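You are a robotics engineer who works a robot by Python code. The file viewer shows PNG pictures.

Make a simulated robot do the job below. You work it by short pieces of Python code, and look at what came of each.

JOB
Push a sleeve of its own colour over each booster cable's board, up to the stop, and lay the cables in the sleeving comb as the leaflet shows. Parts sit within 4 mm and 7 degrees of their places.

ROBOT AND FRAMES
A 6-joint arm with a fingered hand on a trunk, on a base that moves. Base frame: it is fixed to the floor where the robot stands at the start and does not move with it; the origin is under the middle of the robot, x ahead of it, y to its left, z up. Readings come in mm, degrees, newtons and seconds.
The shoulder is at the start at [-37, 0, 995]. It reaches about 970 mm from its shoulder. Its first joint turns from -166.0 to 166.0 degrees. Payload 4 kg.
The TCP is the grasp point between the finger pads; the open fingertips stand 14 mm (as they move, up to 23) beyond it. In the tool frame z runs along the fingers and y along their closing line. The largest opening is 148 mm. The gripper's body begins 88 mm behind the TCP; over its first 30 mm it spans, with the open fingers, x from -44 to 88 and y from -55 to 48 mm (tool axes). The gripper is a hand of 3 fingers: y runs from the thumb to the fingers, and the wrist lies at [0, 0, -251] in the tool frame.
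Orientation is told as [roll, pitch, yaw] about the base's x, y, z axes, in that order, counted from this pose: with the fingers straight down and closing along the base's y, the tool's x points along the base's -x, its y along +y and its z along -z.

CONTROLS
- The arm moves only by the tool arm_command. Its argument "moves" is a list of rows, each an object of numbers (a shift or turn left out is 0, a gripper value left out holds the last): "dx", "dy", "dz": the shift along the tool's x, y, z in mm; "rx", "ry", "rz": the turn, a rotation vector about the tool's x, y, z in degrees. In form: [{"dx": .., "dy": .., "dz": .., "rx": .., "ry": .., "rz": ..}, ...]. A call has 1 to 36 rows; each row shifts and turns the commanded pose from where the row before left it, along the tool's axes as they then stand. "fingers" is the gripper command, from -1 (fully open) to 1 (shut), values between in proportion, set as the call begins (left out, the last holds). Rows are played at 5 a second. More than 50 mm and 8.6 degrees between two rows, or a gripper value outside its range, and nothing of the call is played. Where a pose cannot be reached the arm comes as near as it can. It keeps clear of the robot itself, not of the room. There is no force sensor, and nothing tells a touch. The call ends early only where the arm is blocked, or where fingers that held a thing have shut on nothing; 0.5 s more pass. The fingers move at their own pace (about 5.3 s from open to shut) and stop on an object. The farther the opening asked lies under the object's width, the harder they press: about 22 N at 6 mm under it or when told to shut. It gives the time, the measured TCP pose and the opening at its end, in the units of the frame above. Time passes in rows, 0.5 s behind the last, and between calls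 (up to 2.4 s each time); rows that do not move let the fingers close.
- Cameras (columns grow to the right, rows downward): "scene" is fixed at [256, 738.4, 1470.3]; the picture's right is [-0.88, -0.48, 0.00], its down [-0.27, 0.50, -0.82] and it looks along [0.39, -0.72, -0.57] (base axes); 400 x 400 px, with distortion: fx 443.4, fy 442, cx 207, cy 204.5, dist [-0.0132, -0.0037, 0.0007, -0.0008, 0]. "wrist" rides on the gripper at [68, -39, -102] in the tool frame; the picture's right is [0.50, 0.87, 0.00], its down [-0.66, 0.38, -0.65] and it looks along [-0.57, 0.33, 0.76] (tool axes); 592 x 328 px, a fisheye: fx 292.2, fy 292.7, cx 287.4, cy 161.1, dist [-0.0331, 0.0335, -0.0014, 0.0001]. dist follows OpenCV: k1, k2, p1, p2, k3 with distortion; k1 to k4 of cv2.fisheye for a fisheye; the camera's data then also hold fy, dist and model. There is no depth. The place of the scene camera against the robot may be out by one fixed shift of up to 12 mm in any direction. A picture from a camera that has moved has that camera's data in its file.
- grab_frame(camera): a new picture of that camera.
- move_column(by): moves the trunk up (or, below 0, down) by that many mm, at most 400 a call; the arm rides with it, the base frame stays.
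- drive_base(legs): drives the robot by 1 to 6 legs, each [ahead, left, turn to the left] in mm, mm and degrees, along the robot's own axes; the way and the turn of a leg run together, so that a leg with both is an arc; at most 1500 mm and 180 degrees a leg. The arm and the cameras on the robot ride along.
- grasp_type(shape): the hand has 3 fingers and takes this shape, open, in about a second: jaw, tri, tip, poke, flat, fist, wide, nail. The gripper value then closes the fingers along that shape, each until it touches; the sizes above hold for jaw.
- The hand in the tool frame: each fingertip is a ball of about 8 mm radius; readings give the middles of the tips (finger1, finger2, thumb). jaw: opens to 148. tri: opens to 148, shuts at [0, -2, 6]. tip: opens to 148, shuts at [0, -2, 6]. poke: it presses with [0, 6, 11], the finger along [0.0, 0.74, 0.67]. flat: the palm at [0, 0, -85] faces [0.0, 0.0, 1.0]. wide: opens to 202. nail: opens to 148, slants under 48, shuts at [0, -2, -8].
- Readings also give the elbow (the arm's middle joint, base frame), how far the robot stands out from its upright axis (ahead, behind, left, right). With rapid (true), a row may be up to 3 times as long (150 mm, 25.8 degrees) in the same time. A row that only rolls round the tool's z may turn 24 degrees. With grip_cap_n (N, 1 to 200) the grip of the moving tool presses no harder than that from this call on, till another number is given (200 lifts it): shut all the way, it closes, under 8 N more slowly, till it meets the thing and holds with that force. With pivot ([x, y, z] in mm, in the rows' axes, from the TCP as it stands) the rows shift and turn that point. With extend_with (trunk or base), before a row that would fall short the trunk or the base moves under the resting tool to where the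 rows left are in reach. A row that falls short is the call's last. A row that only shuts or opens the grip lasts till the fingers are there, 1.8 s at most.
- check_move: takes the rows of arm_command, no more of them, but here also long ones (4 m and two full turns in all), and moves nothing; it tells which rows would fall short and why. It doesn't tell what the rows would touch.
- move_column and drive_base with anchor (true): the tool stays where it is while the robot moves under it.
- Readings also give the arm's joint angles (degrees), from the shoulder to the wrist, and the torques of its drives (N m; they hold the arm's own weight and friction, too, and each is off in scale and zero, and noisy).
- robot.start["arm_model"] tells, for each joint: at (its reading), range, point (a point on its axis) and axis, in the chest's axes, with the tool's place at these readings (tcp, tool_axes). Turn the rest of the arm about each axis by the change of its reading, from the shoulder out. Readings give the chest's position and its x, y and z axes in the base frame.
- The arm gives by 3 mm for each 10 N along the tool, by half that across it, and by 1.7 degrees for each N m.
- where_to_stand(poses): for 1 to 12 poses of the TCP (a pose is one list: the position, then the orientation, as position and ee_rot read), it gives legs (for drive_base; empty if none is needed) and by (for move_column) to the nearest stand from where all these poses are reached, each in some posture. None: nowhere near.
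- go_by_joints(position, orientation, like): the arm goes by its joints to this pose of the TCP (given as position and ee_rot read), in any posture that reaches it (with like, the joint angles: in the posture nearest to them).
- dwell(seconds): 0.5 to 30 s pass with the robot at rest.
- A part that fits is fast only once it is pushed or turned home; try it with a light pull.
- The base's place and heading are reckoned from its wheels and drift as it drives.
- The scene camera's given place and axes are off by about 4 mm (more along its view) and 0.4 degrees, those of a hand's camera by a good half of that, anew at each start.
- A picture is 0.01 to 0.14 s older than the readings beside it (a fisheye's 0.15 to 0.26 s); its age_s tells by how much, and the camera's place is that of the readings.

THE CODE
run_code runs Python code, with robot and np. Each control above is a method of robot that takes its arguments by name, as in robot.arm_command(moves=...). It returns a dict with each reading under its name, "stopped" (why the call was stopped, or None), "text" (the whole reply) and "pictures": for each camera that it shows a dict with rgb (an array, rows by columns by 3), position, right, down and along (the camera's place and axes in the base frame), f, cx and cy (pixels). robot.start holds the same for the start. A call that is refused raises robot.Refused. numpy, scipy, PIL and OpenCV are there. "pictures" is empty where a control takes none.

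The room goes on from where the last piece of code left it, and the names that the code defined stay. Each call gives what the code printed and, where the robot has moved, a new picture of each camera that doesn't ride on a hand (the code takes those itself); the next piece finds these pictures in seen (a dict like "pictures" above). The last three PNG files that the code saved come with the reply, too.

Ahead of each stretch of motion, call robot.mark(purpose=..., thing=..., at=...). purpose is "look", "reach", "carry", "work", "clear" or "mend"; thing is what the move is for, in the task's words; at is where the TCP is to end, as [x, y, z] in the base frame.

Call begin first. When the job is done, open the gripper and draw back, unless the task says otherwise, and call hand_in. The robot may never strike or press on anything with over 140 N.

Request:
begin()

```text
The code runs in /workdir/runs/start0.
t: 0.0
position: [323.9, 125.4, 1131.5]
ee_rot: [0.0, 0.0, 0.0]
gripper_width: 147.8
shape: jaw
fingertips: [[70.5, 41.4, 5.9], [-70.1, 41.4, 5.8], [-0.3, -82.2, 6.7]]
joint angles: [-24.2, -11.4, 0.0, 95.0, -4.7, 85.9, -65.9]
joint torques: [-0.42, -6.31, -0.78, -4.96, -0.01, -0.02, -0.02]
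elbow: [3.6, -14.7, 1369.7]
trunk travel left (down, up): [-144.0, 173.0]
robot x, y, heading: [0.4, -0.7, -0.0]
stands out: [405.0, 316.0, 355.0, 260.0]
chest position: [-66.2, 0.8, 1000.1]
chest axes: [[0.9802, 0.0, -0.1981], [0.0, 1.0, 0.0], [0.1981, 0.0, 0.9802]]
at 0 s; pictures: scene
```

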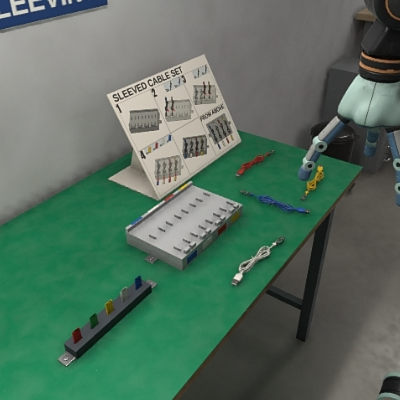

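```python
import numpy as np, cv2
from PIL import Image
print({k:v for k,v in robot.start.items() if k not in('pictures','text')})
s=robot.grab_frame(camera='scene'); w=robot.grab_frame(camera='wrist')
print(s.keys()); 
print({k:v for k,v in s['pictures']['scene'].items() if k!='rgb'})
print({k:v for k,v in w['pictures']['wrist'].items() if k!='rgb'})
def save(rgb,name,sc=3,box=None):
    im=Image.fromarray(np.asarray(rgb).astype(np.uint8))
    if box: im=im.crop(box)
    im.resize((int(im.width*sc),int(im.height*sc)),Image.LANCZOS).save(name)
save(s['pictures']['scene']['rgb'],'s.png',3)
save(w['pictures']['wrist']['rgb'],'w.png',2)
save(s['pictures']['scene']['rgb'],'s2.png',8,(100,50,250,205))
```

```text
{'stopped': None, 't': 0.0, 'position': [323.9, 125.4, 1131.5], 'ee_rot': [0.0, 0.0, 0.0], 'gripper_width': 147.8, 'shape': 'jaw', 'fingertips': [[70.5, 41.4, 5.9], [-70.1, 41.4, 5.8], [-0.3, -82.2, 6.7]], 'joint angles': [-24.2, -11.4, 0.0, 95.0, -4.7, 85.9, -65.9], 'joint torques': [-0.42, -6.31, -0.78, -4.96, -0.01, -0.02, -0.02], 'elbow': [3.6, -14.7, 1369.7], 'trunk travel left (down, up)': [-144.0, 173.0], 'robot x, y, heading': [0.4, -0.7, -0.0], 'stands out': [405.0, 316.0, 355.0, 260.0], 'chest position': [-66.2, 0.8, 1000.1], 'chest axes': [[0.9802, 0.0, -0.1981], [0.0, 1.0, 0.0], [0.1981, 0.0, 0.9802]], 'arm_model': {'at': [-24.2, -11.38, 0.0, 95.03, -4.67, 85.9, -65.89], 'range': [[-164.0, 164.0], [-84.0, 118.0], [0.0, 0.0], [2.0, 147.0], [-164.0, 164.0], [-115.0, 115.0], [-172.0, 172.0]], 'point': [[30.0, 0.0, -167.5], [30.0, 0.0, 0.0], [9.8, -9.1, 110.1], [-3.4, -15.0, 374.5], [93.1, 28.3, 424.6], [306.1, 124.1, 450.5], [320.0, 124.1, 381.9]], 'axis': [[0.0, 0.0, -1.0], [-0.4099, 0.9121, 0.0], [0.0, 0.0, 0.0], [-0.4099, 0.9121, 0.0], [0.9065, 0.4074, 0.1106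], [-0.4003, 0.9128, -0.0809], [0.1983, 0.0001, -0.9801]], 'slides': [False, False, False, False, False, False, False], 'tcp': [355.8, 124.1, 204.8], 'tool_axes': [[-0.9801, 0.0, -0.1983], [0.0, 1.0, 0.0001], [0.1983, 0.0001, -0.9801]]}}
dict_keys(['stopped', 'text', 'taken', 'pictures'])
{'position': array([ 256. ,  738.4, 1470.3]), 'right': array([-0.8768, -0.4809,  0.    ]), 'down': array([-0.2745,  0.5005, -0.8211]), 'along': array([ 0.3949, -0.7199, -0.5708]), 'f': 443.4, 'cx': 207.0, 'cy': 204.5, 'fy': 442.0, 'dist': array([-0.0132, -0.0037,  0.0007, -0.0008,  0.    ]), 'model': 'radial', 'age_s': 0.08}
{'position': array([ 253.6,   84.3, 1231.4]), 'right': array([-5.001e-01,  8.659e-01, -5.000e-04]), 'down': array([0.6553, 0.3789, 0.6536]), 'along': array([ 0.5662,  0.3266, -0.7569]), 'f': 292.2, 'cx': 287.4, 'cy': 161.1, 'fy': 292.7, 'dist': array([-0.0331,  0.0335, -0.0014,  0.0001]), 'model': 'fisheye', 'age_s': 0.204}
at 0 s; pictures: s.png, w.png, s2.png
```

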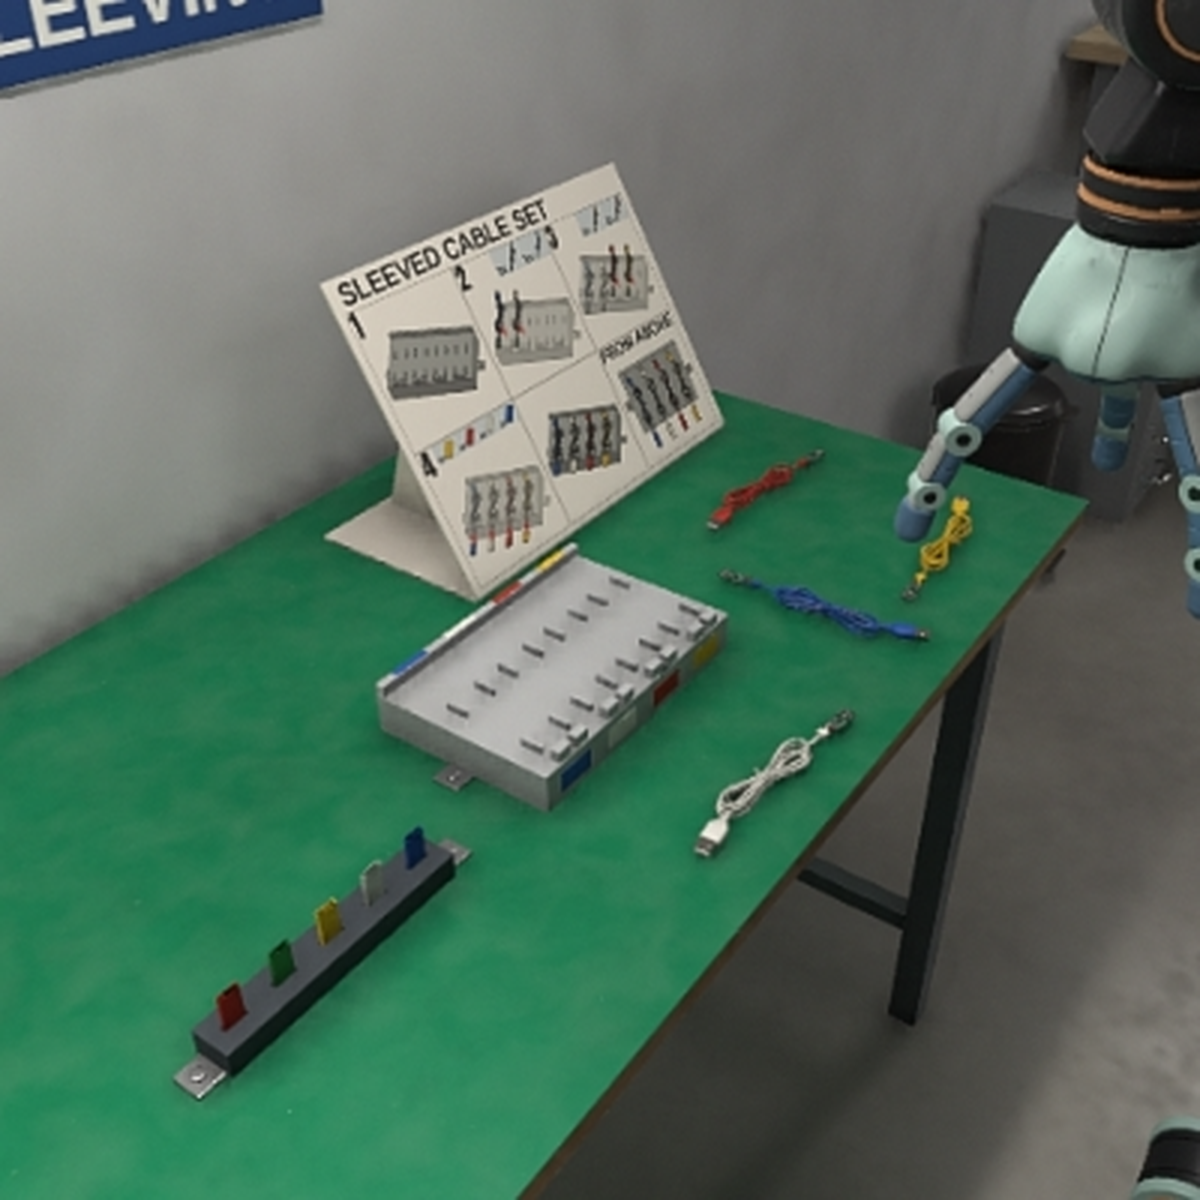

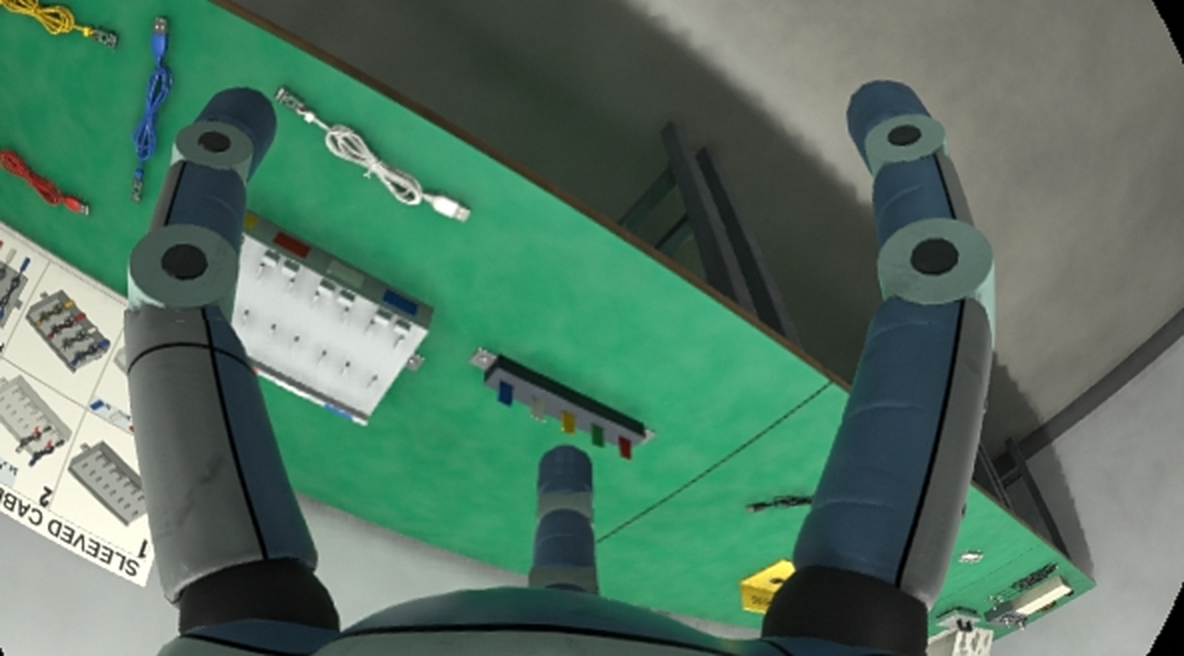

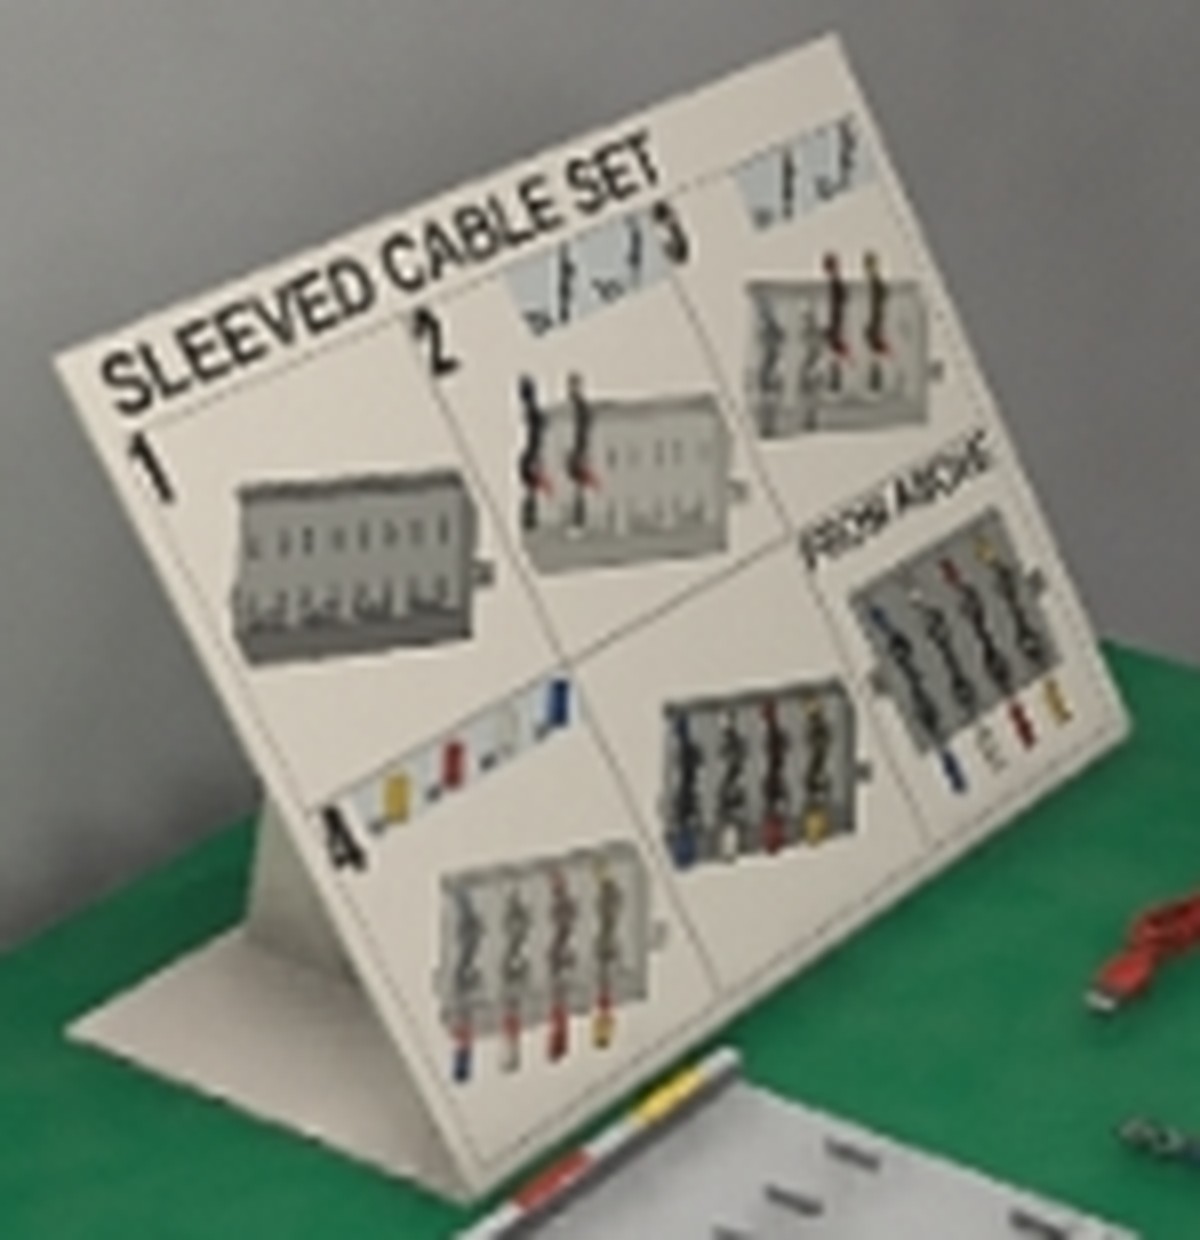

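```python
from scipy.spatial.transform import Rotation as Rot
S0=s['pictures']['scene']; W0=w['pictures']['wrist']
def KK(p): return np.array([[p['f'],0,p['cx']],[0,p['fy'],p['cy']],[0,0,1.]])
def RR(p):
    M=np.array([p['right'],p['down'],p['along']]).T
    U,_,Vt=np.linalg.svd(M); return U@Vt
def ray(p,uv):
    uv=np.array(uv,float).reshape(-1,1,2)
    if p['model']=='fisheye': n=cv2.fisheye.undistortPoints(uv,KK(p),np.array(p['dist']).reshape(4,1))
    else: n=cv2.undistortPoints(uv,KK(p),np.array(p['dist']))
    d=np.c_[n.reshape(-1,2),np.ones(len(n))]@RR(p).T
    return d/np.linalg.norm(d,axis=1,keepdims=True)
def proj(p,X):
    X=np.array(X,float).reshape(-1,3); c=(X-p['position'])@RR(p)
    if p['model']=='fisheye':
        r=np.hypot(c[:,0],c[:,1]); th=np.arctan2(r,c[:,2]); k=p['dist']
        td=th*(1+k[0]*th**2+k[1]*th**4+k[2]*th**6+k[3]*th**8); r=np.maximum(r,1e-9)
        return np.c_[p['f']*td*c[:,0]/r+p['cx'],p['fy']*td*c[:,1]/r+p['cy']]
    x=c[:,0]/c[:,2];y=c[:,1]/c[:,2];k=p['dist'];r2=x*x+y*y
    ra=1+k[0]*r2+k[1]*r2**2+k[4]*r2**3
    return np.c_[p['f']*(x*ra+2*k[2]*x*y+k[3]*(r2+2*x*x))+p['cx'],p['fy']*(y*ra+k[2]*(r2+2*y*y)+2*k[3]*x*y)+p['cy']]
def onz(p,uv,z):
    d=ray(p,uv); t=(z-p['position'][2])/d[:,2]; return (p['position']+d*t[:,None]).squeeze()
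def tri(obs):
    A=np.zeros((3,3));b=np.zeros(3);L=[]
    for p,uv in obs:
        d=ray(p,uv)[0];M=np.eye(3)-np.outer(d,d);A+=M;b+=M@p['position'];L.append((M,p['position']))
    X=np.linalg.solve(A,b); return X.round(1),[round(float(np.linalg.norm(M@(X-o))),1) for M,o in L]
def up(uv,sc,off=(0,0)): return (np.array(uv,float)+.5)/sc-.5+np.array(off)
np.set_printoptions(suppress=True,precision=2,linewidth=150)
for n,a,b in [('holder screw R',(455,852),(482,357)),('comb screw',(454,776),(415,361)),('white usb',(704,851),(468,214)),('white board',(850,714),(279,93)),('blue usb',(928,637),(161,18)),('blue board',(722,574),(137,200)),('red usb',(711,527),(88,211)),('yellow board',(908,598),(116,42)),('blue sleeve top',(415,830),(506,404)),('red sleeve top',(230,988),(627,457)),('comb top FL',(549,779),(428,329)),('comb BL',(379,686),(366,423))]:
    print(n,tri([(S0,up(a,3)),(W0,up(b,2))]))
save(S0['rgb'],'s2.png',8,(115,170,255,280))
save(W0['rgb'],'w2.png',6,(100,30,340,240))
```

```text
holder screw R (array([674.9, 210.1, 799. ]), [6.3, 6.3])
comb screw (array([718. , 148.2, 801.3]), [7.6, 7.6])
white usb (array([521., 128., 803.]), [6.1, 6.1])
white board (array([487.2, -65.5, 802.2]), [5.1, 5.1])
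blue usb (array([ 466.1, -200.4,  798.8]), [6.1, 6.1])
blue board (array([ 664.2, -201.6,  800. ]), [5.7, 5.7])
red usb (array([ 709.7, -272. ,  800.2]), [5.4, 5.4])
yellow board (array([ 500.5, -244. ,  802.8]), [5.1, 5.1])
blue sleeve top (array([679.1, 244.3, 846.6]), [6.8, 6.8])
red sleeve top (array([695.8, 402.3, 845.5]), [7.4, 7.4])
comb top FL (array([639.2, 141.1, 828.6]), [6.1, 6.1])
comb BL (array([802.5, 123.9, 839.1]), [6.4, 6.4])
at 0 s; pictures: s2.png, w2.png
```

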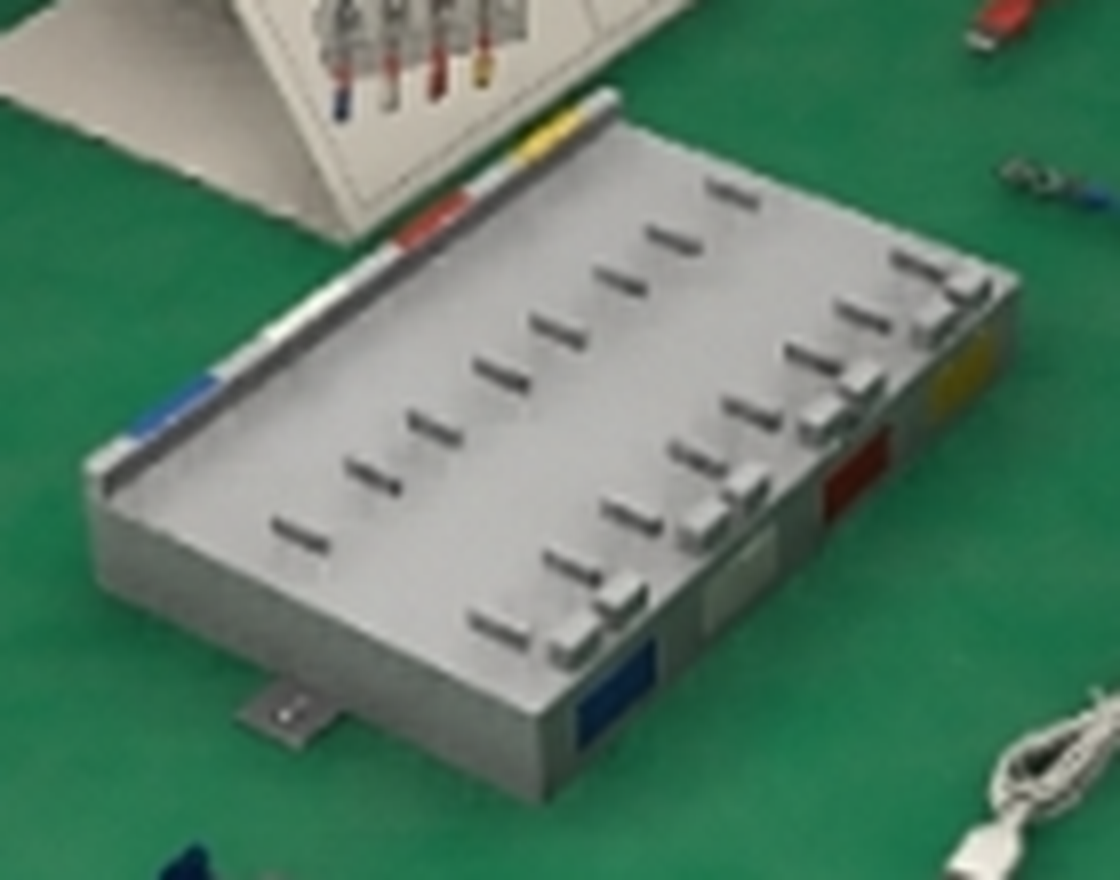

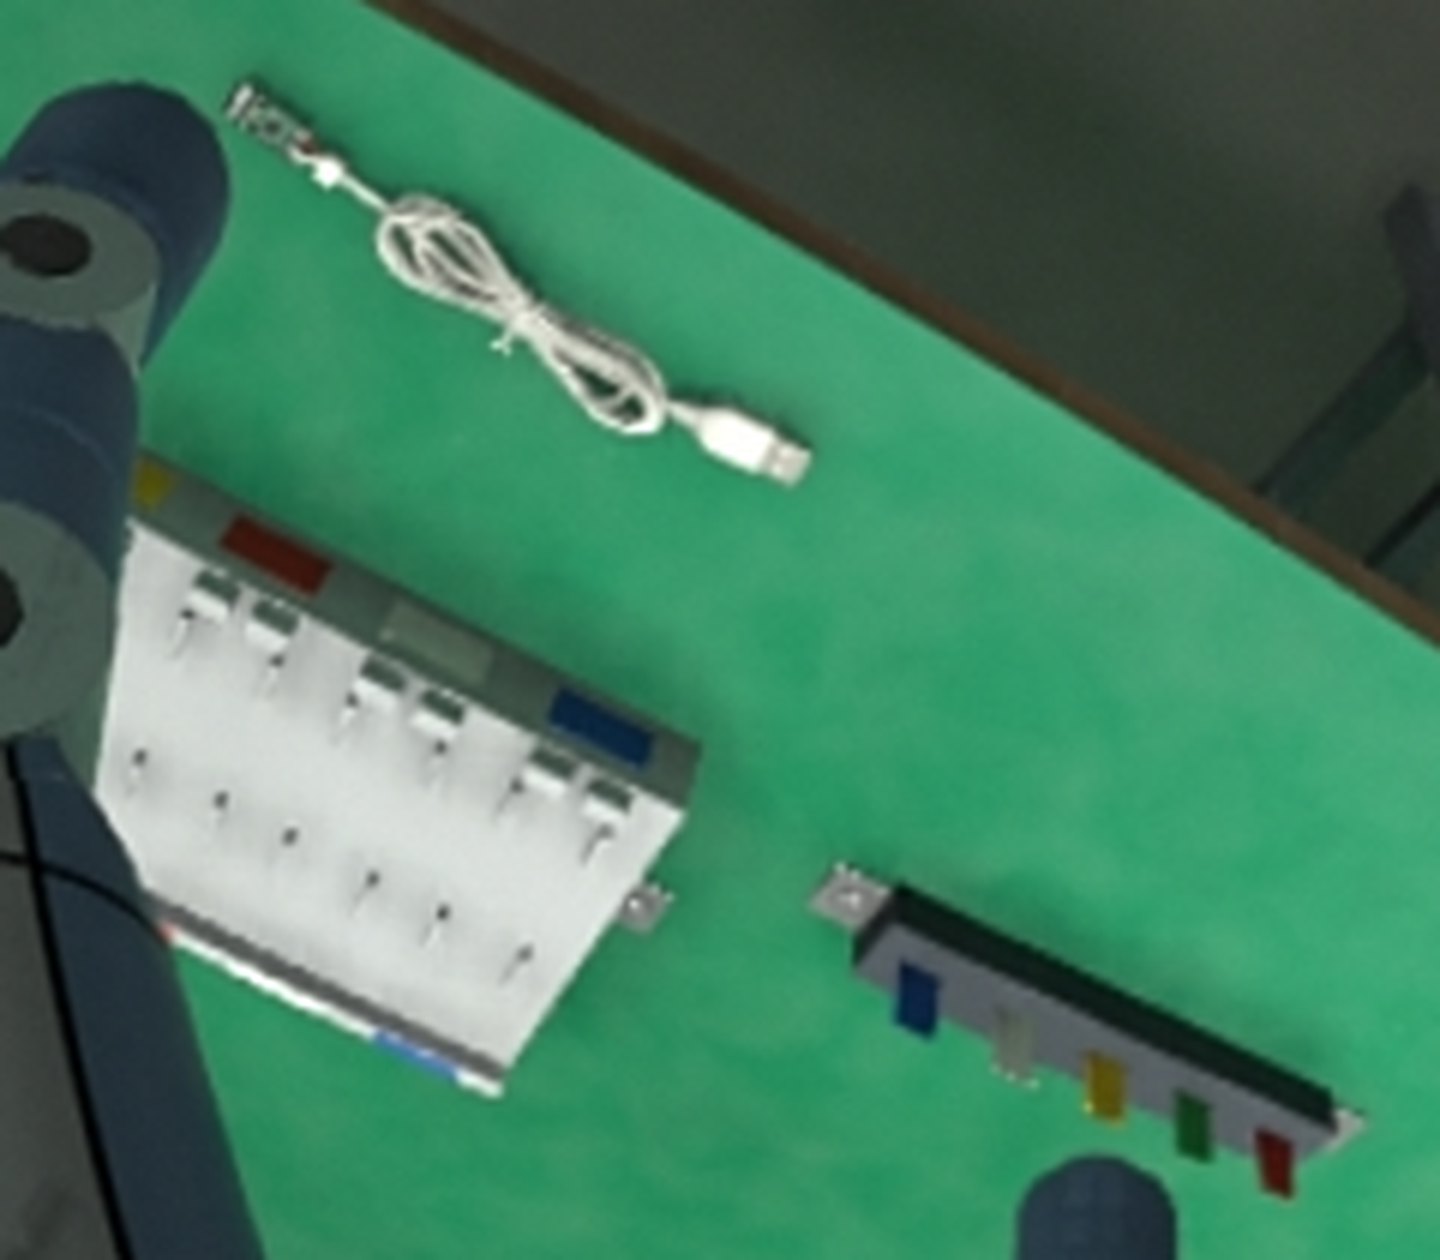

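```python
from PIL import ImageDraw
def avg(cam,n=4):
    ps=[robot.grab_frame(camera=cam)['pictures'][cam] for _ in range(n)]
    p=dict(ps[-1]); p['rgb']=np.mean([q['rgb'].astype(float) for q in ps],0).round().astype(np.uint8); return p
def plane(p,O,U,V,nu,nv,sc):
    a,b=np.meshgrid(np.arange(int(nu*sc))/sc,np.arange(int(nv*sc))/sc)
    X=np.array(O)+a[...,None]*np.array(U)+b[...,None]*np.array(V)
    uv=proj(p,X.reshape(-1,3)).reshape(a.shape+(2,)).astype(np.float32)
    return cv2.remap(np.ascontiguousarray(p['rgb']),uv[...,0],uv[...,1],cv2.INTER_CUBIC)
def ortho(p,z,x0,x1,y0,y1,sc,name=None,g=50):
    im=Image.fromarray(plane(p,[x1,y1,z],[0,-1,0],[-1,0,0],y1-y0,x1-x0,sc)); d=ImageDraw.Draw(im,'RGBA')
    if g:
        for x in range(int(np.ceil(x0/g)*g),int(x1)+1,g): d.line([(0,(x1-x)*sc),(im.width,(x1-x)*sc)],fill=(255,0,255,70)); d.text((2,(x1-x)*sc),str(x),fill=(255,255,0,255))
        for y in range(int(np.ceil(y0/g)*g),int(y1)+1,g): d.line([((y1-y)*sc,0),((y1-y)*sc,im.height)],fill=(255,0,255,70)); d.text(((y1-y)*sc+2,2),str(y),fill=(255,255,0,255))
    if name: im.save(name)
    return im
S0=avg('scene',6); W0=avg('wrist',6)
print(robot.grab_frame(camera='wrist')['text'])
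ortho(S0,802,400,900,-520,200,2,'a.png'); ortho(W0,802,400,900,-520,200,2,'b.png')
save(S0['rgb'],'c.png',8,(285,0,400,210))
```

```text
taken
at 0 s; pictures: a.png, b.png, c.png
```

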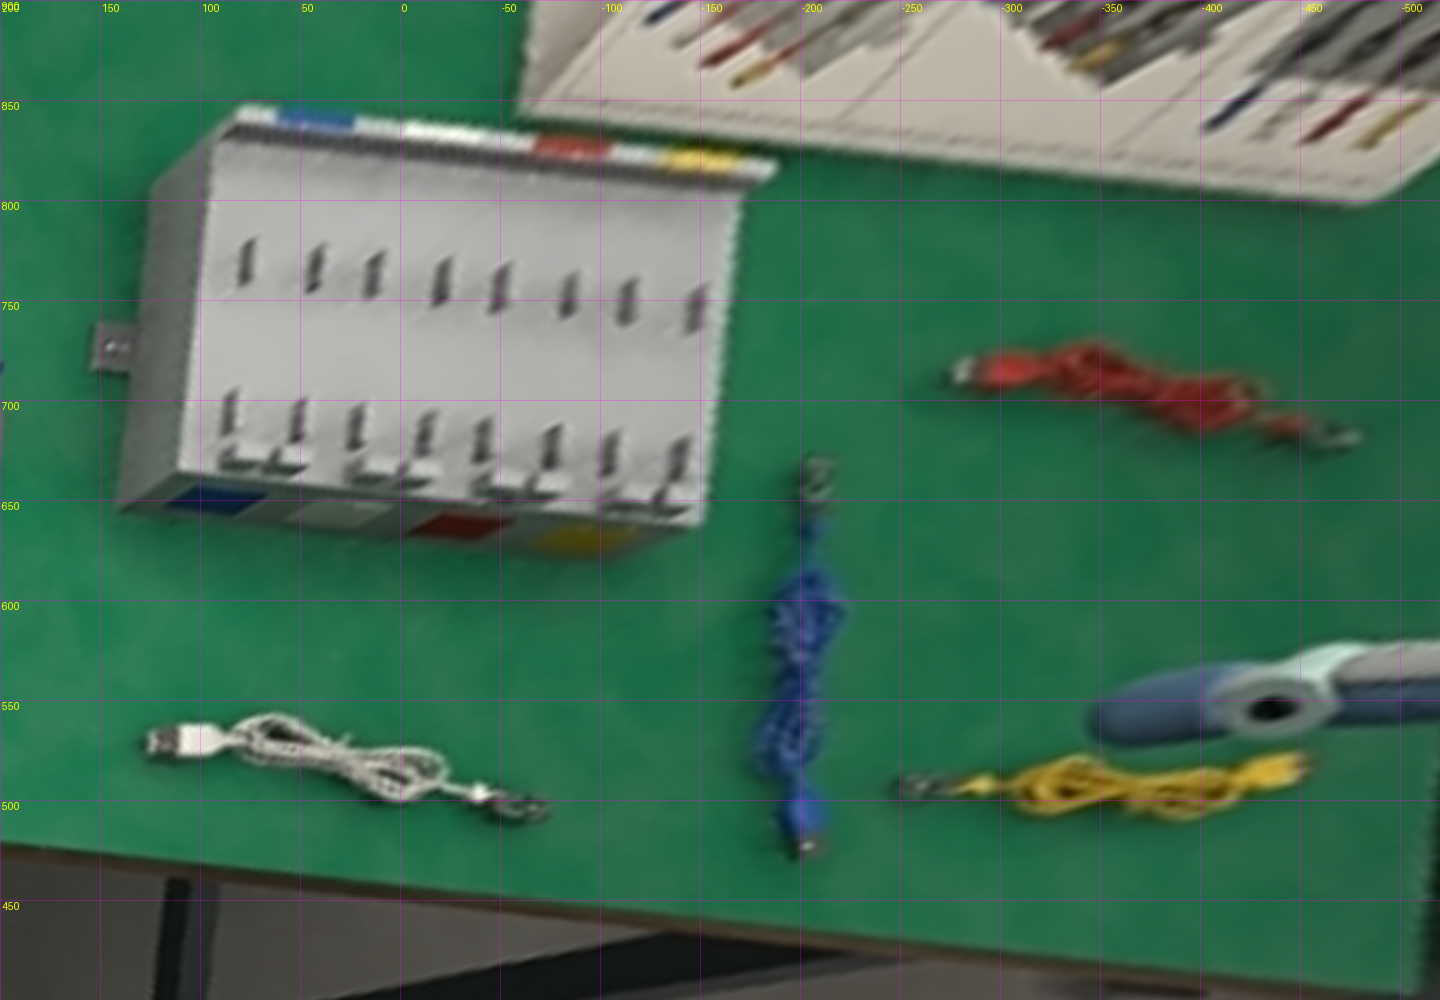

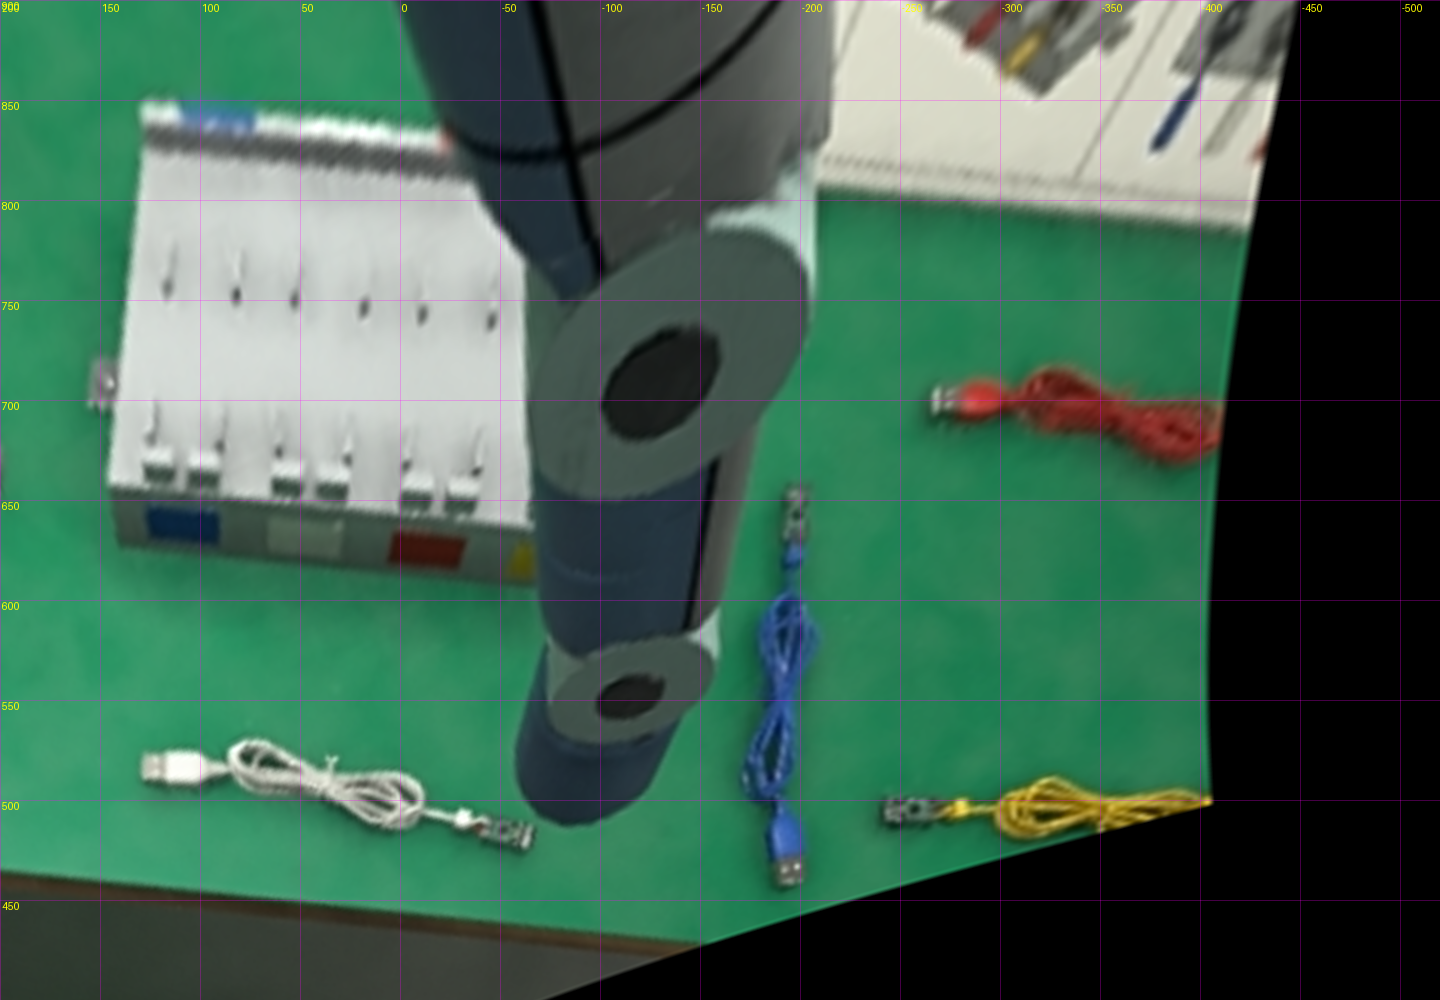

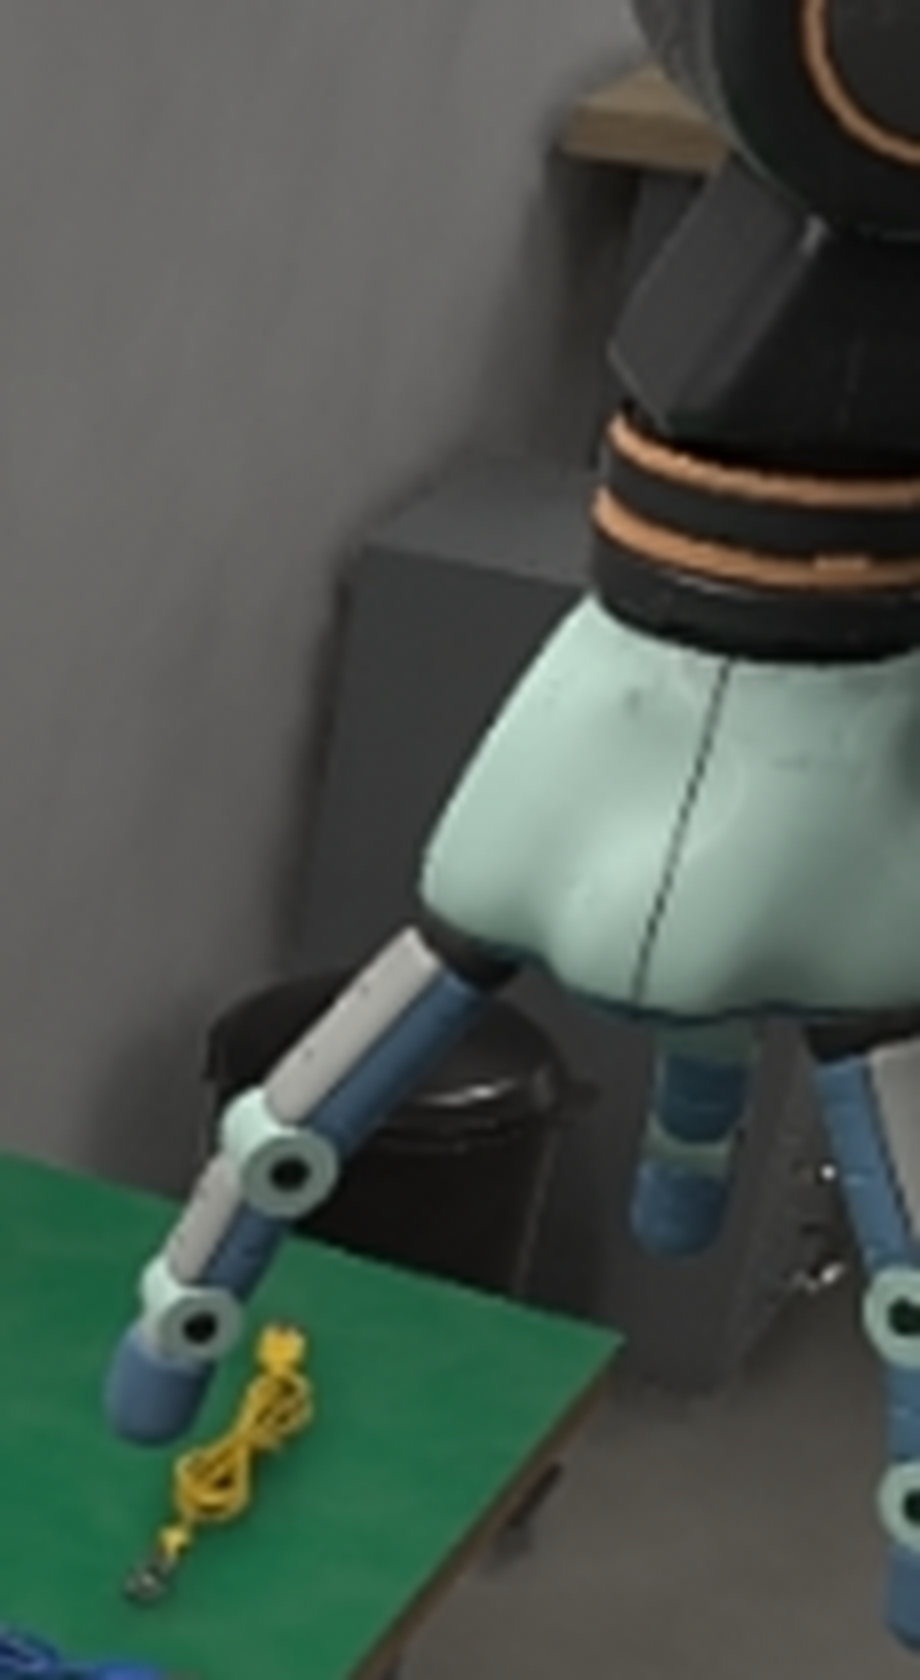

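```python
from scipy.spatial.transform import Slerp
from scipy.ndimage import gaussian_filter1d
R0=np.diag([-1.,1,-1])
def E2R(e): return Rot.from_euler('xyz',e,degrees=True).as_matrix()@R0
def R2E(R): return Rot.from_matrix(R@R0.T).as_euler('xyz',degrees=True)
def Ry(y): return E2R([0,0,y])
def rv(v): return Rot.from_rotvec(np.radians(v)).as_matrix()
cmdP=np.array(robot.start['position']); cmdR=E2R(robot.start['ee_rot']); last=robot.start
def plan(wps,v=35,wd=7.5,P=None,R=None,blend=1.0,ramp=2.0):
    P=cmdP if P is None else P; R=cmdR if R is None else R
    Ps=[np.array(P,float)]+[np.array(p,float) for p,_ in wps]; Rs=[R]+[r for _,r in wps]
    vs=v if hasattr(v,'__len__') else [v]*len(wps)
    T=[0]
    for i in range(1,len(Ps)):
        T.append(T[-1]+max(np.linalg.norm(Ps[i]-Ps[i-1])/vs[i-1],np.degrees(Rot.from_matrix(Rs[i-1].T@Rs[i]).magnitude())/wd,1e-3))
    T=np.array(T); L=T[-1]; n=max(1,int(np.ceil(L+min(ramp,L)*0.7)))
    k=np.arange(n)+.5; sp=np.minimum(1,np.minimum(k+.3,n-k+.3)/ramp); ts=np.cumsum(sp)/sp.sum()*L
    sl=Slerp(T,Rot.from_matrix(Rs)); Ps=np.array(Ps); out=[]
    for t in ts:
        t=min(t,L); h=min(blend,t,L-t); tt=np.clip(np.linspace(t-h,t+h,9),0,L)
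        out.append((np.array([np.interp(tt,T,Ps[:,j]).mean() for j in range(3)]),sl(tt).mean().as_matrix()))
    return out
def torows(path,P=None,R=None):
    P=cmdP if P is None else P; R=cmdR if R is None else R; rows=[]
    for p,r in path:
        d=R.T@(p-P); a=np.degrees(Rot.from_matrix(R.T@r).as_rotvec())
        rows.append(dict(zip(['dx','dy','dz','rx','ry','rz'],[round(float(x),4) for x in list(d)+list(a)]))); P,R=p,r
    return rows
def fv(wd): return float(np.clip(1-2*wd/148,-1,1))
def show(r):
    print('t',r['t'],'pos',r['position'],'rot',r['ee_rot'],'w',r['gripper_width'],'stopped',r['stopped'])
    print(' tips',r['fingertips'],'q',r['joint angles'],'tau',r['joint torques'])
    print(' err',np.array(r['position'])-cmdP,np.degrees(Rot.from_matrix(E2R(r['ee_rot'])@cmdR.T).as_rotvec()),'chest',r['chest position'],r['robot x, y, heading'])
def play(path,width=None,pad=0,**kw):
    global cmdP,cmdR,last
    rows=torows(path)+[{'dx':0}]*pad
    if width is not None: kw['fingers']=fv(width)
    r=robot.arm_command(moves=rows,**kw)
    if path: cmdP,cmdR=path[-1]
    last=r; print(len(rows),'rows'); show(r); return r
def go(wps,width=None,pad=0,v=35,wd=7.5,blend=1.0,**kw): return play(plan(wps,v,wd,blend=blend),width,pad,**kw)
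V={}
def snap(n,k=4):
    p=avg('wrist',k); p['P']=np.array(last['position']); p['R']=E2R(last['ee_rot']); p['cP']=cmdP.copy(); p['cR']=cmdR.copy(); p['tips']=np.array(last['fingertips']); p['q']=last['joint angles']; V[n]=p; return p
snap('start')
# leaflet plane from the scene picture
BL=onz(S0,up((474,600),3),797); BR=onz(S0,up((724,421),3),797)
ex=(BR-BL)/np.linalg.norm(BR-BL)
d=ray(S0,up((320,283),3))[0]; t=((BL-S0['position'])@ex)/(d@ex); TL=S0['position']+t*d
d=ray(S0,up((613,162),3))[0]; t=((BR-S0['position'])@ex)/(d@ex); TR=S0['position']+t*d
print(BL,BR,TL,TR)
mR=cmdR.T@RR(W0); mT=cmdR.T@(W0['position']-cmdP); print(mT,mR)
def virt(P,R):
    p=dict(W0); M=R@mR; p['position']=np.array(P)+R@mT; p['right'],p['down'],p['along']=M.T; return p
for P in ([500,-130,1060],[540,-180,1020],[550,-190,950]):
    print(P,proj(virt(P,Ry(0)),[BL,BR,TL,TR,[720,0,830],[555,-190,800]]).round().tolist())
print(robot.check_move(moves=torows([(np.array([555,-190,812.]),Ry(0)),(np.array([600,-100,920.]),Ry(-90)),(np.array([715,100,845.]),Ry(-186))]))['text'])
```

```text
[849.72 -66.8  797.  ] [ 805.02 -500.87  797.  ] [ 994.74  -81.73 1063.38] [ 954.99 -516.31 1060.53]
[ 70.3 -41.1 -99.9] [[ 0.5  -0.66 -0.57]
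 [ 0.87  0.38  0.33]
 [ 0.   -0.65  0.76]]
[500, -130, 1060] [[225.0, 202.0], [31.0, 98.0], [174.0, 349.0], [-41.0, 248.0], [289.0, 186.0], [225.0, 34.0]]
[540, -180, 1020] [[256.0, 216.0], [37.0, 101.0], [204.0, 374.0], [-41.0, 272.0], [332.0, 200.0], [273.0, 33.0]]
[550, -190, 950] [[261.0, 248.0], [14.0, 124.0], [207.0, 413.0], [-60.0, 312.0], [347.0, 236.0], [285.0, 50.0]]
would fall short: row 3 (row 3: the arm is stretched; short by 80.0 mm and 31.0 degrees; no clear posture reaches the last pose from here; it does with the base 100.0 mm ahead and 0.0 to the left; it does with the tool turned by [19.0, -23.0, 0.0] degrees about the base axes; with extend_with the robot looks for a place from which the rows are in reach)
fingertips at the last pose, as now bent (base frame): [[780.0, 51.0, 839.0], [639.0, 65.0, 839.0], [722.0, 180.0, 839.0]]
at 0 s; pictures: scene
```

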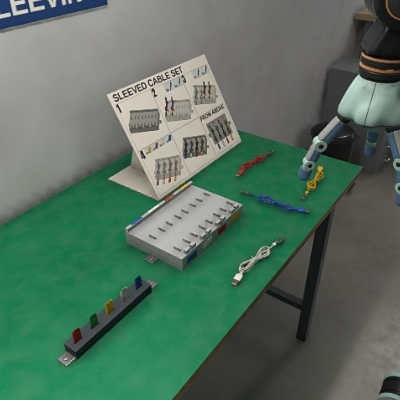

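```python
def Rtool(z,y):
    z=np.array(z,float);z/=np.linalg.norm(z);y=np.array(y,float);y-=z*(y@z);y/=np.linalg.norm(y);return np.array([np.cross(y,z),y,z]).T
a=np.radians(42); Z=rv([0,0,-6])
Rins=Z@Rtool([np.cos(a),0,-np.sin(a)],[-np.sin(a),0,-np.cos(a)])
RpA=Z@Rtool([np.sin(a),0,-np.cos(a)],[np.cos(a),0,np.sin(a)])
RpB=Z@Rtool([-np.sin(a),0,-np.cos(a)],[-np.cos(a),0,np.sin(a)])
poses=[[555,-190,812,0,0,0],[505,35,812,0,0,-100],[695,-360,812,0,0,-100],[695,-360,900,0,0,-100],[497,-350,812,0,0,90],[715,100,900,0,0,174],[695,-90,845,0,0,174],
 [675,245,840,*R2E(RpA)],[692,402,840,*R2E(RpA)],[560,115,835,*R2E(Rins)],[545,-15,835,*R2E(Rins)]]
poses=[[float(x) for x in p] for p in poses]
print(robot.where_to_stand(poses=poses)['text'])
print(robot.where_to_stand(poses=poses[:7])['text'])
print(robot.where_to_stand(poses=poses[7:])['text'])
AM=robot.start['arm_model']
def fk(q):
    P=np.array(AM['tcp']);R=np.array(AM['tool_axes']).T
    for i in range(6,-1,-1):
        if i==2: continue
        M=rv(np.array(AM['axis'][i])*(q[i]-AM['at'][i]));o=np.array(AM['point'][i]);P=o+M@(P-o);R=M@R
    return P,R
for e in (2,10,20,60,100,147):
    P,R=fk([0,0,0,e,0,0,0]); print(e,np.linalg.norm(P-251*R[:,2]-[30,0,0]),P,R[:,2])
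from scipy.optimize import least_squares
def ik(P,R,q0,cp=None,ca=None):
    cp=np.array(last['chest position'] if cp is None else cp); C=np.array(last['chest axes'] if ca is None else ca).T
    p=C.T@(np.array(P)-cp); r=C.T@R; idx=[0,1,3,4,5,6]; rg=np.array(AM['range'])[idx]
    def f(x):
        q=np.zeros(7);q[idx]=x;a,b=fk(q);return np.r_[a-p,300*Rot.from_matrix(b.T@r).as_rotvec()]
    o=least_squares(f,np.clip(np.array(q0,float)[idx],rg[:,0]+.1,rg[:,1]-.1),bounds=(rg[:,0],rg[:,1]));q=np.zeros(7);q[idx]=o.x
    return q.round(1),round(float(np.linalg.norm(o.fun)),1)
for b in ([130,-40],[160,-30]):
  print(b)
  for p in poses: print(np.round(p),*ik(p[:3],E2R(p[3:]),[0,20,0,90,0,60,((-90-p[5]+180)%360)-180],cp=np.array(last['chest position'])+[*b,0]))
```

```text
legs: [[150.0, -150.0, 0.0], [0.0, 0.0, -30.0]]
by: 100.0
legs: [[225.0, -75.0, 0.0]]
by: 100.0
legs: [[75.0, 75.0, 0.0]]
by: 0.0
2 720.9121435586787 [ 50.87   0.03 971.65] [ 0.04 -0.    1.  ]
10 723.5842188175985 [134.16   0.03 968.22] [ 0.17 -0.    0.98]
20 721.9752442402397 [236.28   0.03 947.71] [ 0.34 -0.    0.94]
60 661.4338767955893 [565.44   0.03 705.41] [ 0.87 -0.    0.5 ]
100 521.3109792749153 [661.86   0.02 308.22] [ 0.98 -0.   -0.17]
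147 278.6841318762215 [ 424.65    0.03 -105.06] [ 0.54 -0.   -0.84]
[130, -40]
[ 555. -190.  812.    0.    0.    0.] [  19.    20.4    0.   106.9    5.5   42.1 -112.7] 0.0
[ 505.   35.  812.    0.    0. -100.] [-10.8  12.6   0.  120.5  -3.6  35.7  23.5] 0.0
[ 695. -360.  812.    0.    0. -100.] [ 29.1  50.4   0.   49.7   5.9  70.  -20.6] 0.0
[ 695. -360.  900.    0.    0. -100.] [ 29.9  47.    0.   41.9   5.7  81.3 -20.2] 0.0
[ 497. -350.  812.    0.    0.   90.] [  27.3   20.6    0.   119.2  -32.    21.5 -172. ] 118.0
[715. 100. 900.   0.   0. 174.] [-13.5  35.3   0.   62.1  -2.8  71.5 110.2] 0.0
[695. -90. 845.   0.   0. 174.] [ 5.1 32.4  0.  76.6  1.2 59.6 90.4] 0.0
[675. 245. 840.  42.   0. -96.] [-37.   28.9   0.  101.7 -83.   32.8 111.5] 0.0
[692. 402. 840.  42.   0. -96.] [-47.7  45.4   0.   70.9 -63.4  45.6  94. ] 0.0
[560. 115. 835. -48.   0.  84.] [ -21.6   16.     0.   144.7   18.3  -43.3 -172. ] 74.8
[545. -15. 835. -48.   0.  84.] [  -1.3    7.9    0.   147.    -0.8  -32.9 -172. ] 37.6
[160, -30]
[ 555. -190.  812.    0.    0.    0.] [  21.4   17.8    0.   112.1    6.5   39.7 -116.1] 0.0
[ 505.   35.  812.    0.    0. -100.] [-10.1   9.2   0.  126.4  -3.6  33.1  22.9] 0.0
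[ 695. -360.  812.    0.    0. -100.] [ 31.2  45.9   0.   59.    6.5  65.3 -23.4] 0.0
[ 695. -360.  900.    0.    0. -100.] [ 32.   41.6   0.   52.8   6.2  76.  -23. ] 0.0
[ 497. -350.  812.    0.    0.   90.] [  30.7   19.3    0.   123.8  -35.6   17.3 -172. ] 118.8
[715. 100. 900.   0.   0. 174.] [-13.2  29.6   0.   72.6  -2.8  66.7 110.1] 0.0
[695. -90. 845.   0.   0. 174.] [ 6.4 28.2  0.  84.6  1.5 55.8 88.8] 0.0
[675. 245. 840.  42.   0. -96.] [-38.2  25.8   0.  108.3 -87.7  33.3 117.9] 0.0
[692. 402. 840.  42.   0. -96.] [-49.2  41.5   0.   79.3 -67.3  44.9 100.5] 0.0
[560. 115. 835. -48.   0.  84.] [ -22.6   15.6    0.   147.    20.2  -44.4 -172. ] 72.3
[545. -15. 835. -48.   0.  84.] [   0.2    5.6    0.   147.    -2.3  -27.8 -172. ] 48.3
at 0 s; pictures: scene
```

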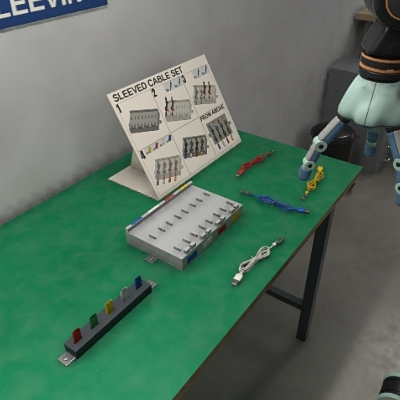

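```python
robot.mark(purpose='reach',thing='blue booster cable',at=[555,-190,812])
r=robot.drive_base(legs=[[145,-60,0]]); last=r; print(r['text'])
cmdP=np.array(r['position']); cmdR=E2R(r['ee_rot'])
p=snap('d1'); save(p['rgb'],'w.png',2.5)
ortho(p,829,600,850,-160,200,4,'a.png')
```

```text
t: 1.7
position: [465.3, 63.9, 1132.2]
ee_rot: [0.0, 0.0, -0.1]
gripper_width: 147.8
shape: jaw
fingertips: [[70.5, 41.4, 5.9], [-70.1, 41.4, 5.8], [-0.3, -82.2, 6.7]]
joint angles: [-24.2, -11.4, 0.0, 95.0, -4.7, 85.9, -65.9]
joint torques: [-0.61, -6.35, -0.78, -4.74, 0.08, 0.0, -0.06]
elbow: [146.5, -77.0, 1367.7]
trunk travel left (down, up): [-144.0, 173.0]
robot x, y, heading: [138.4, -58.4, -0.3]
stands out: [406.0, 316.0, 355.0, 260.0]
chest position: [74.7, -59.5, 1000.0]
chest axes: [[0.9801, -0.0012, -0.1984], [0.0012, 1.0, 0.0001], [0.1984, -0.0004, 0.9801]]
at 2 s; pictures: scene, w.png, a.png
```

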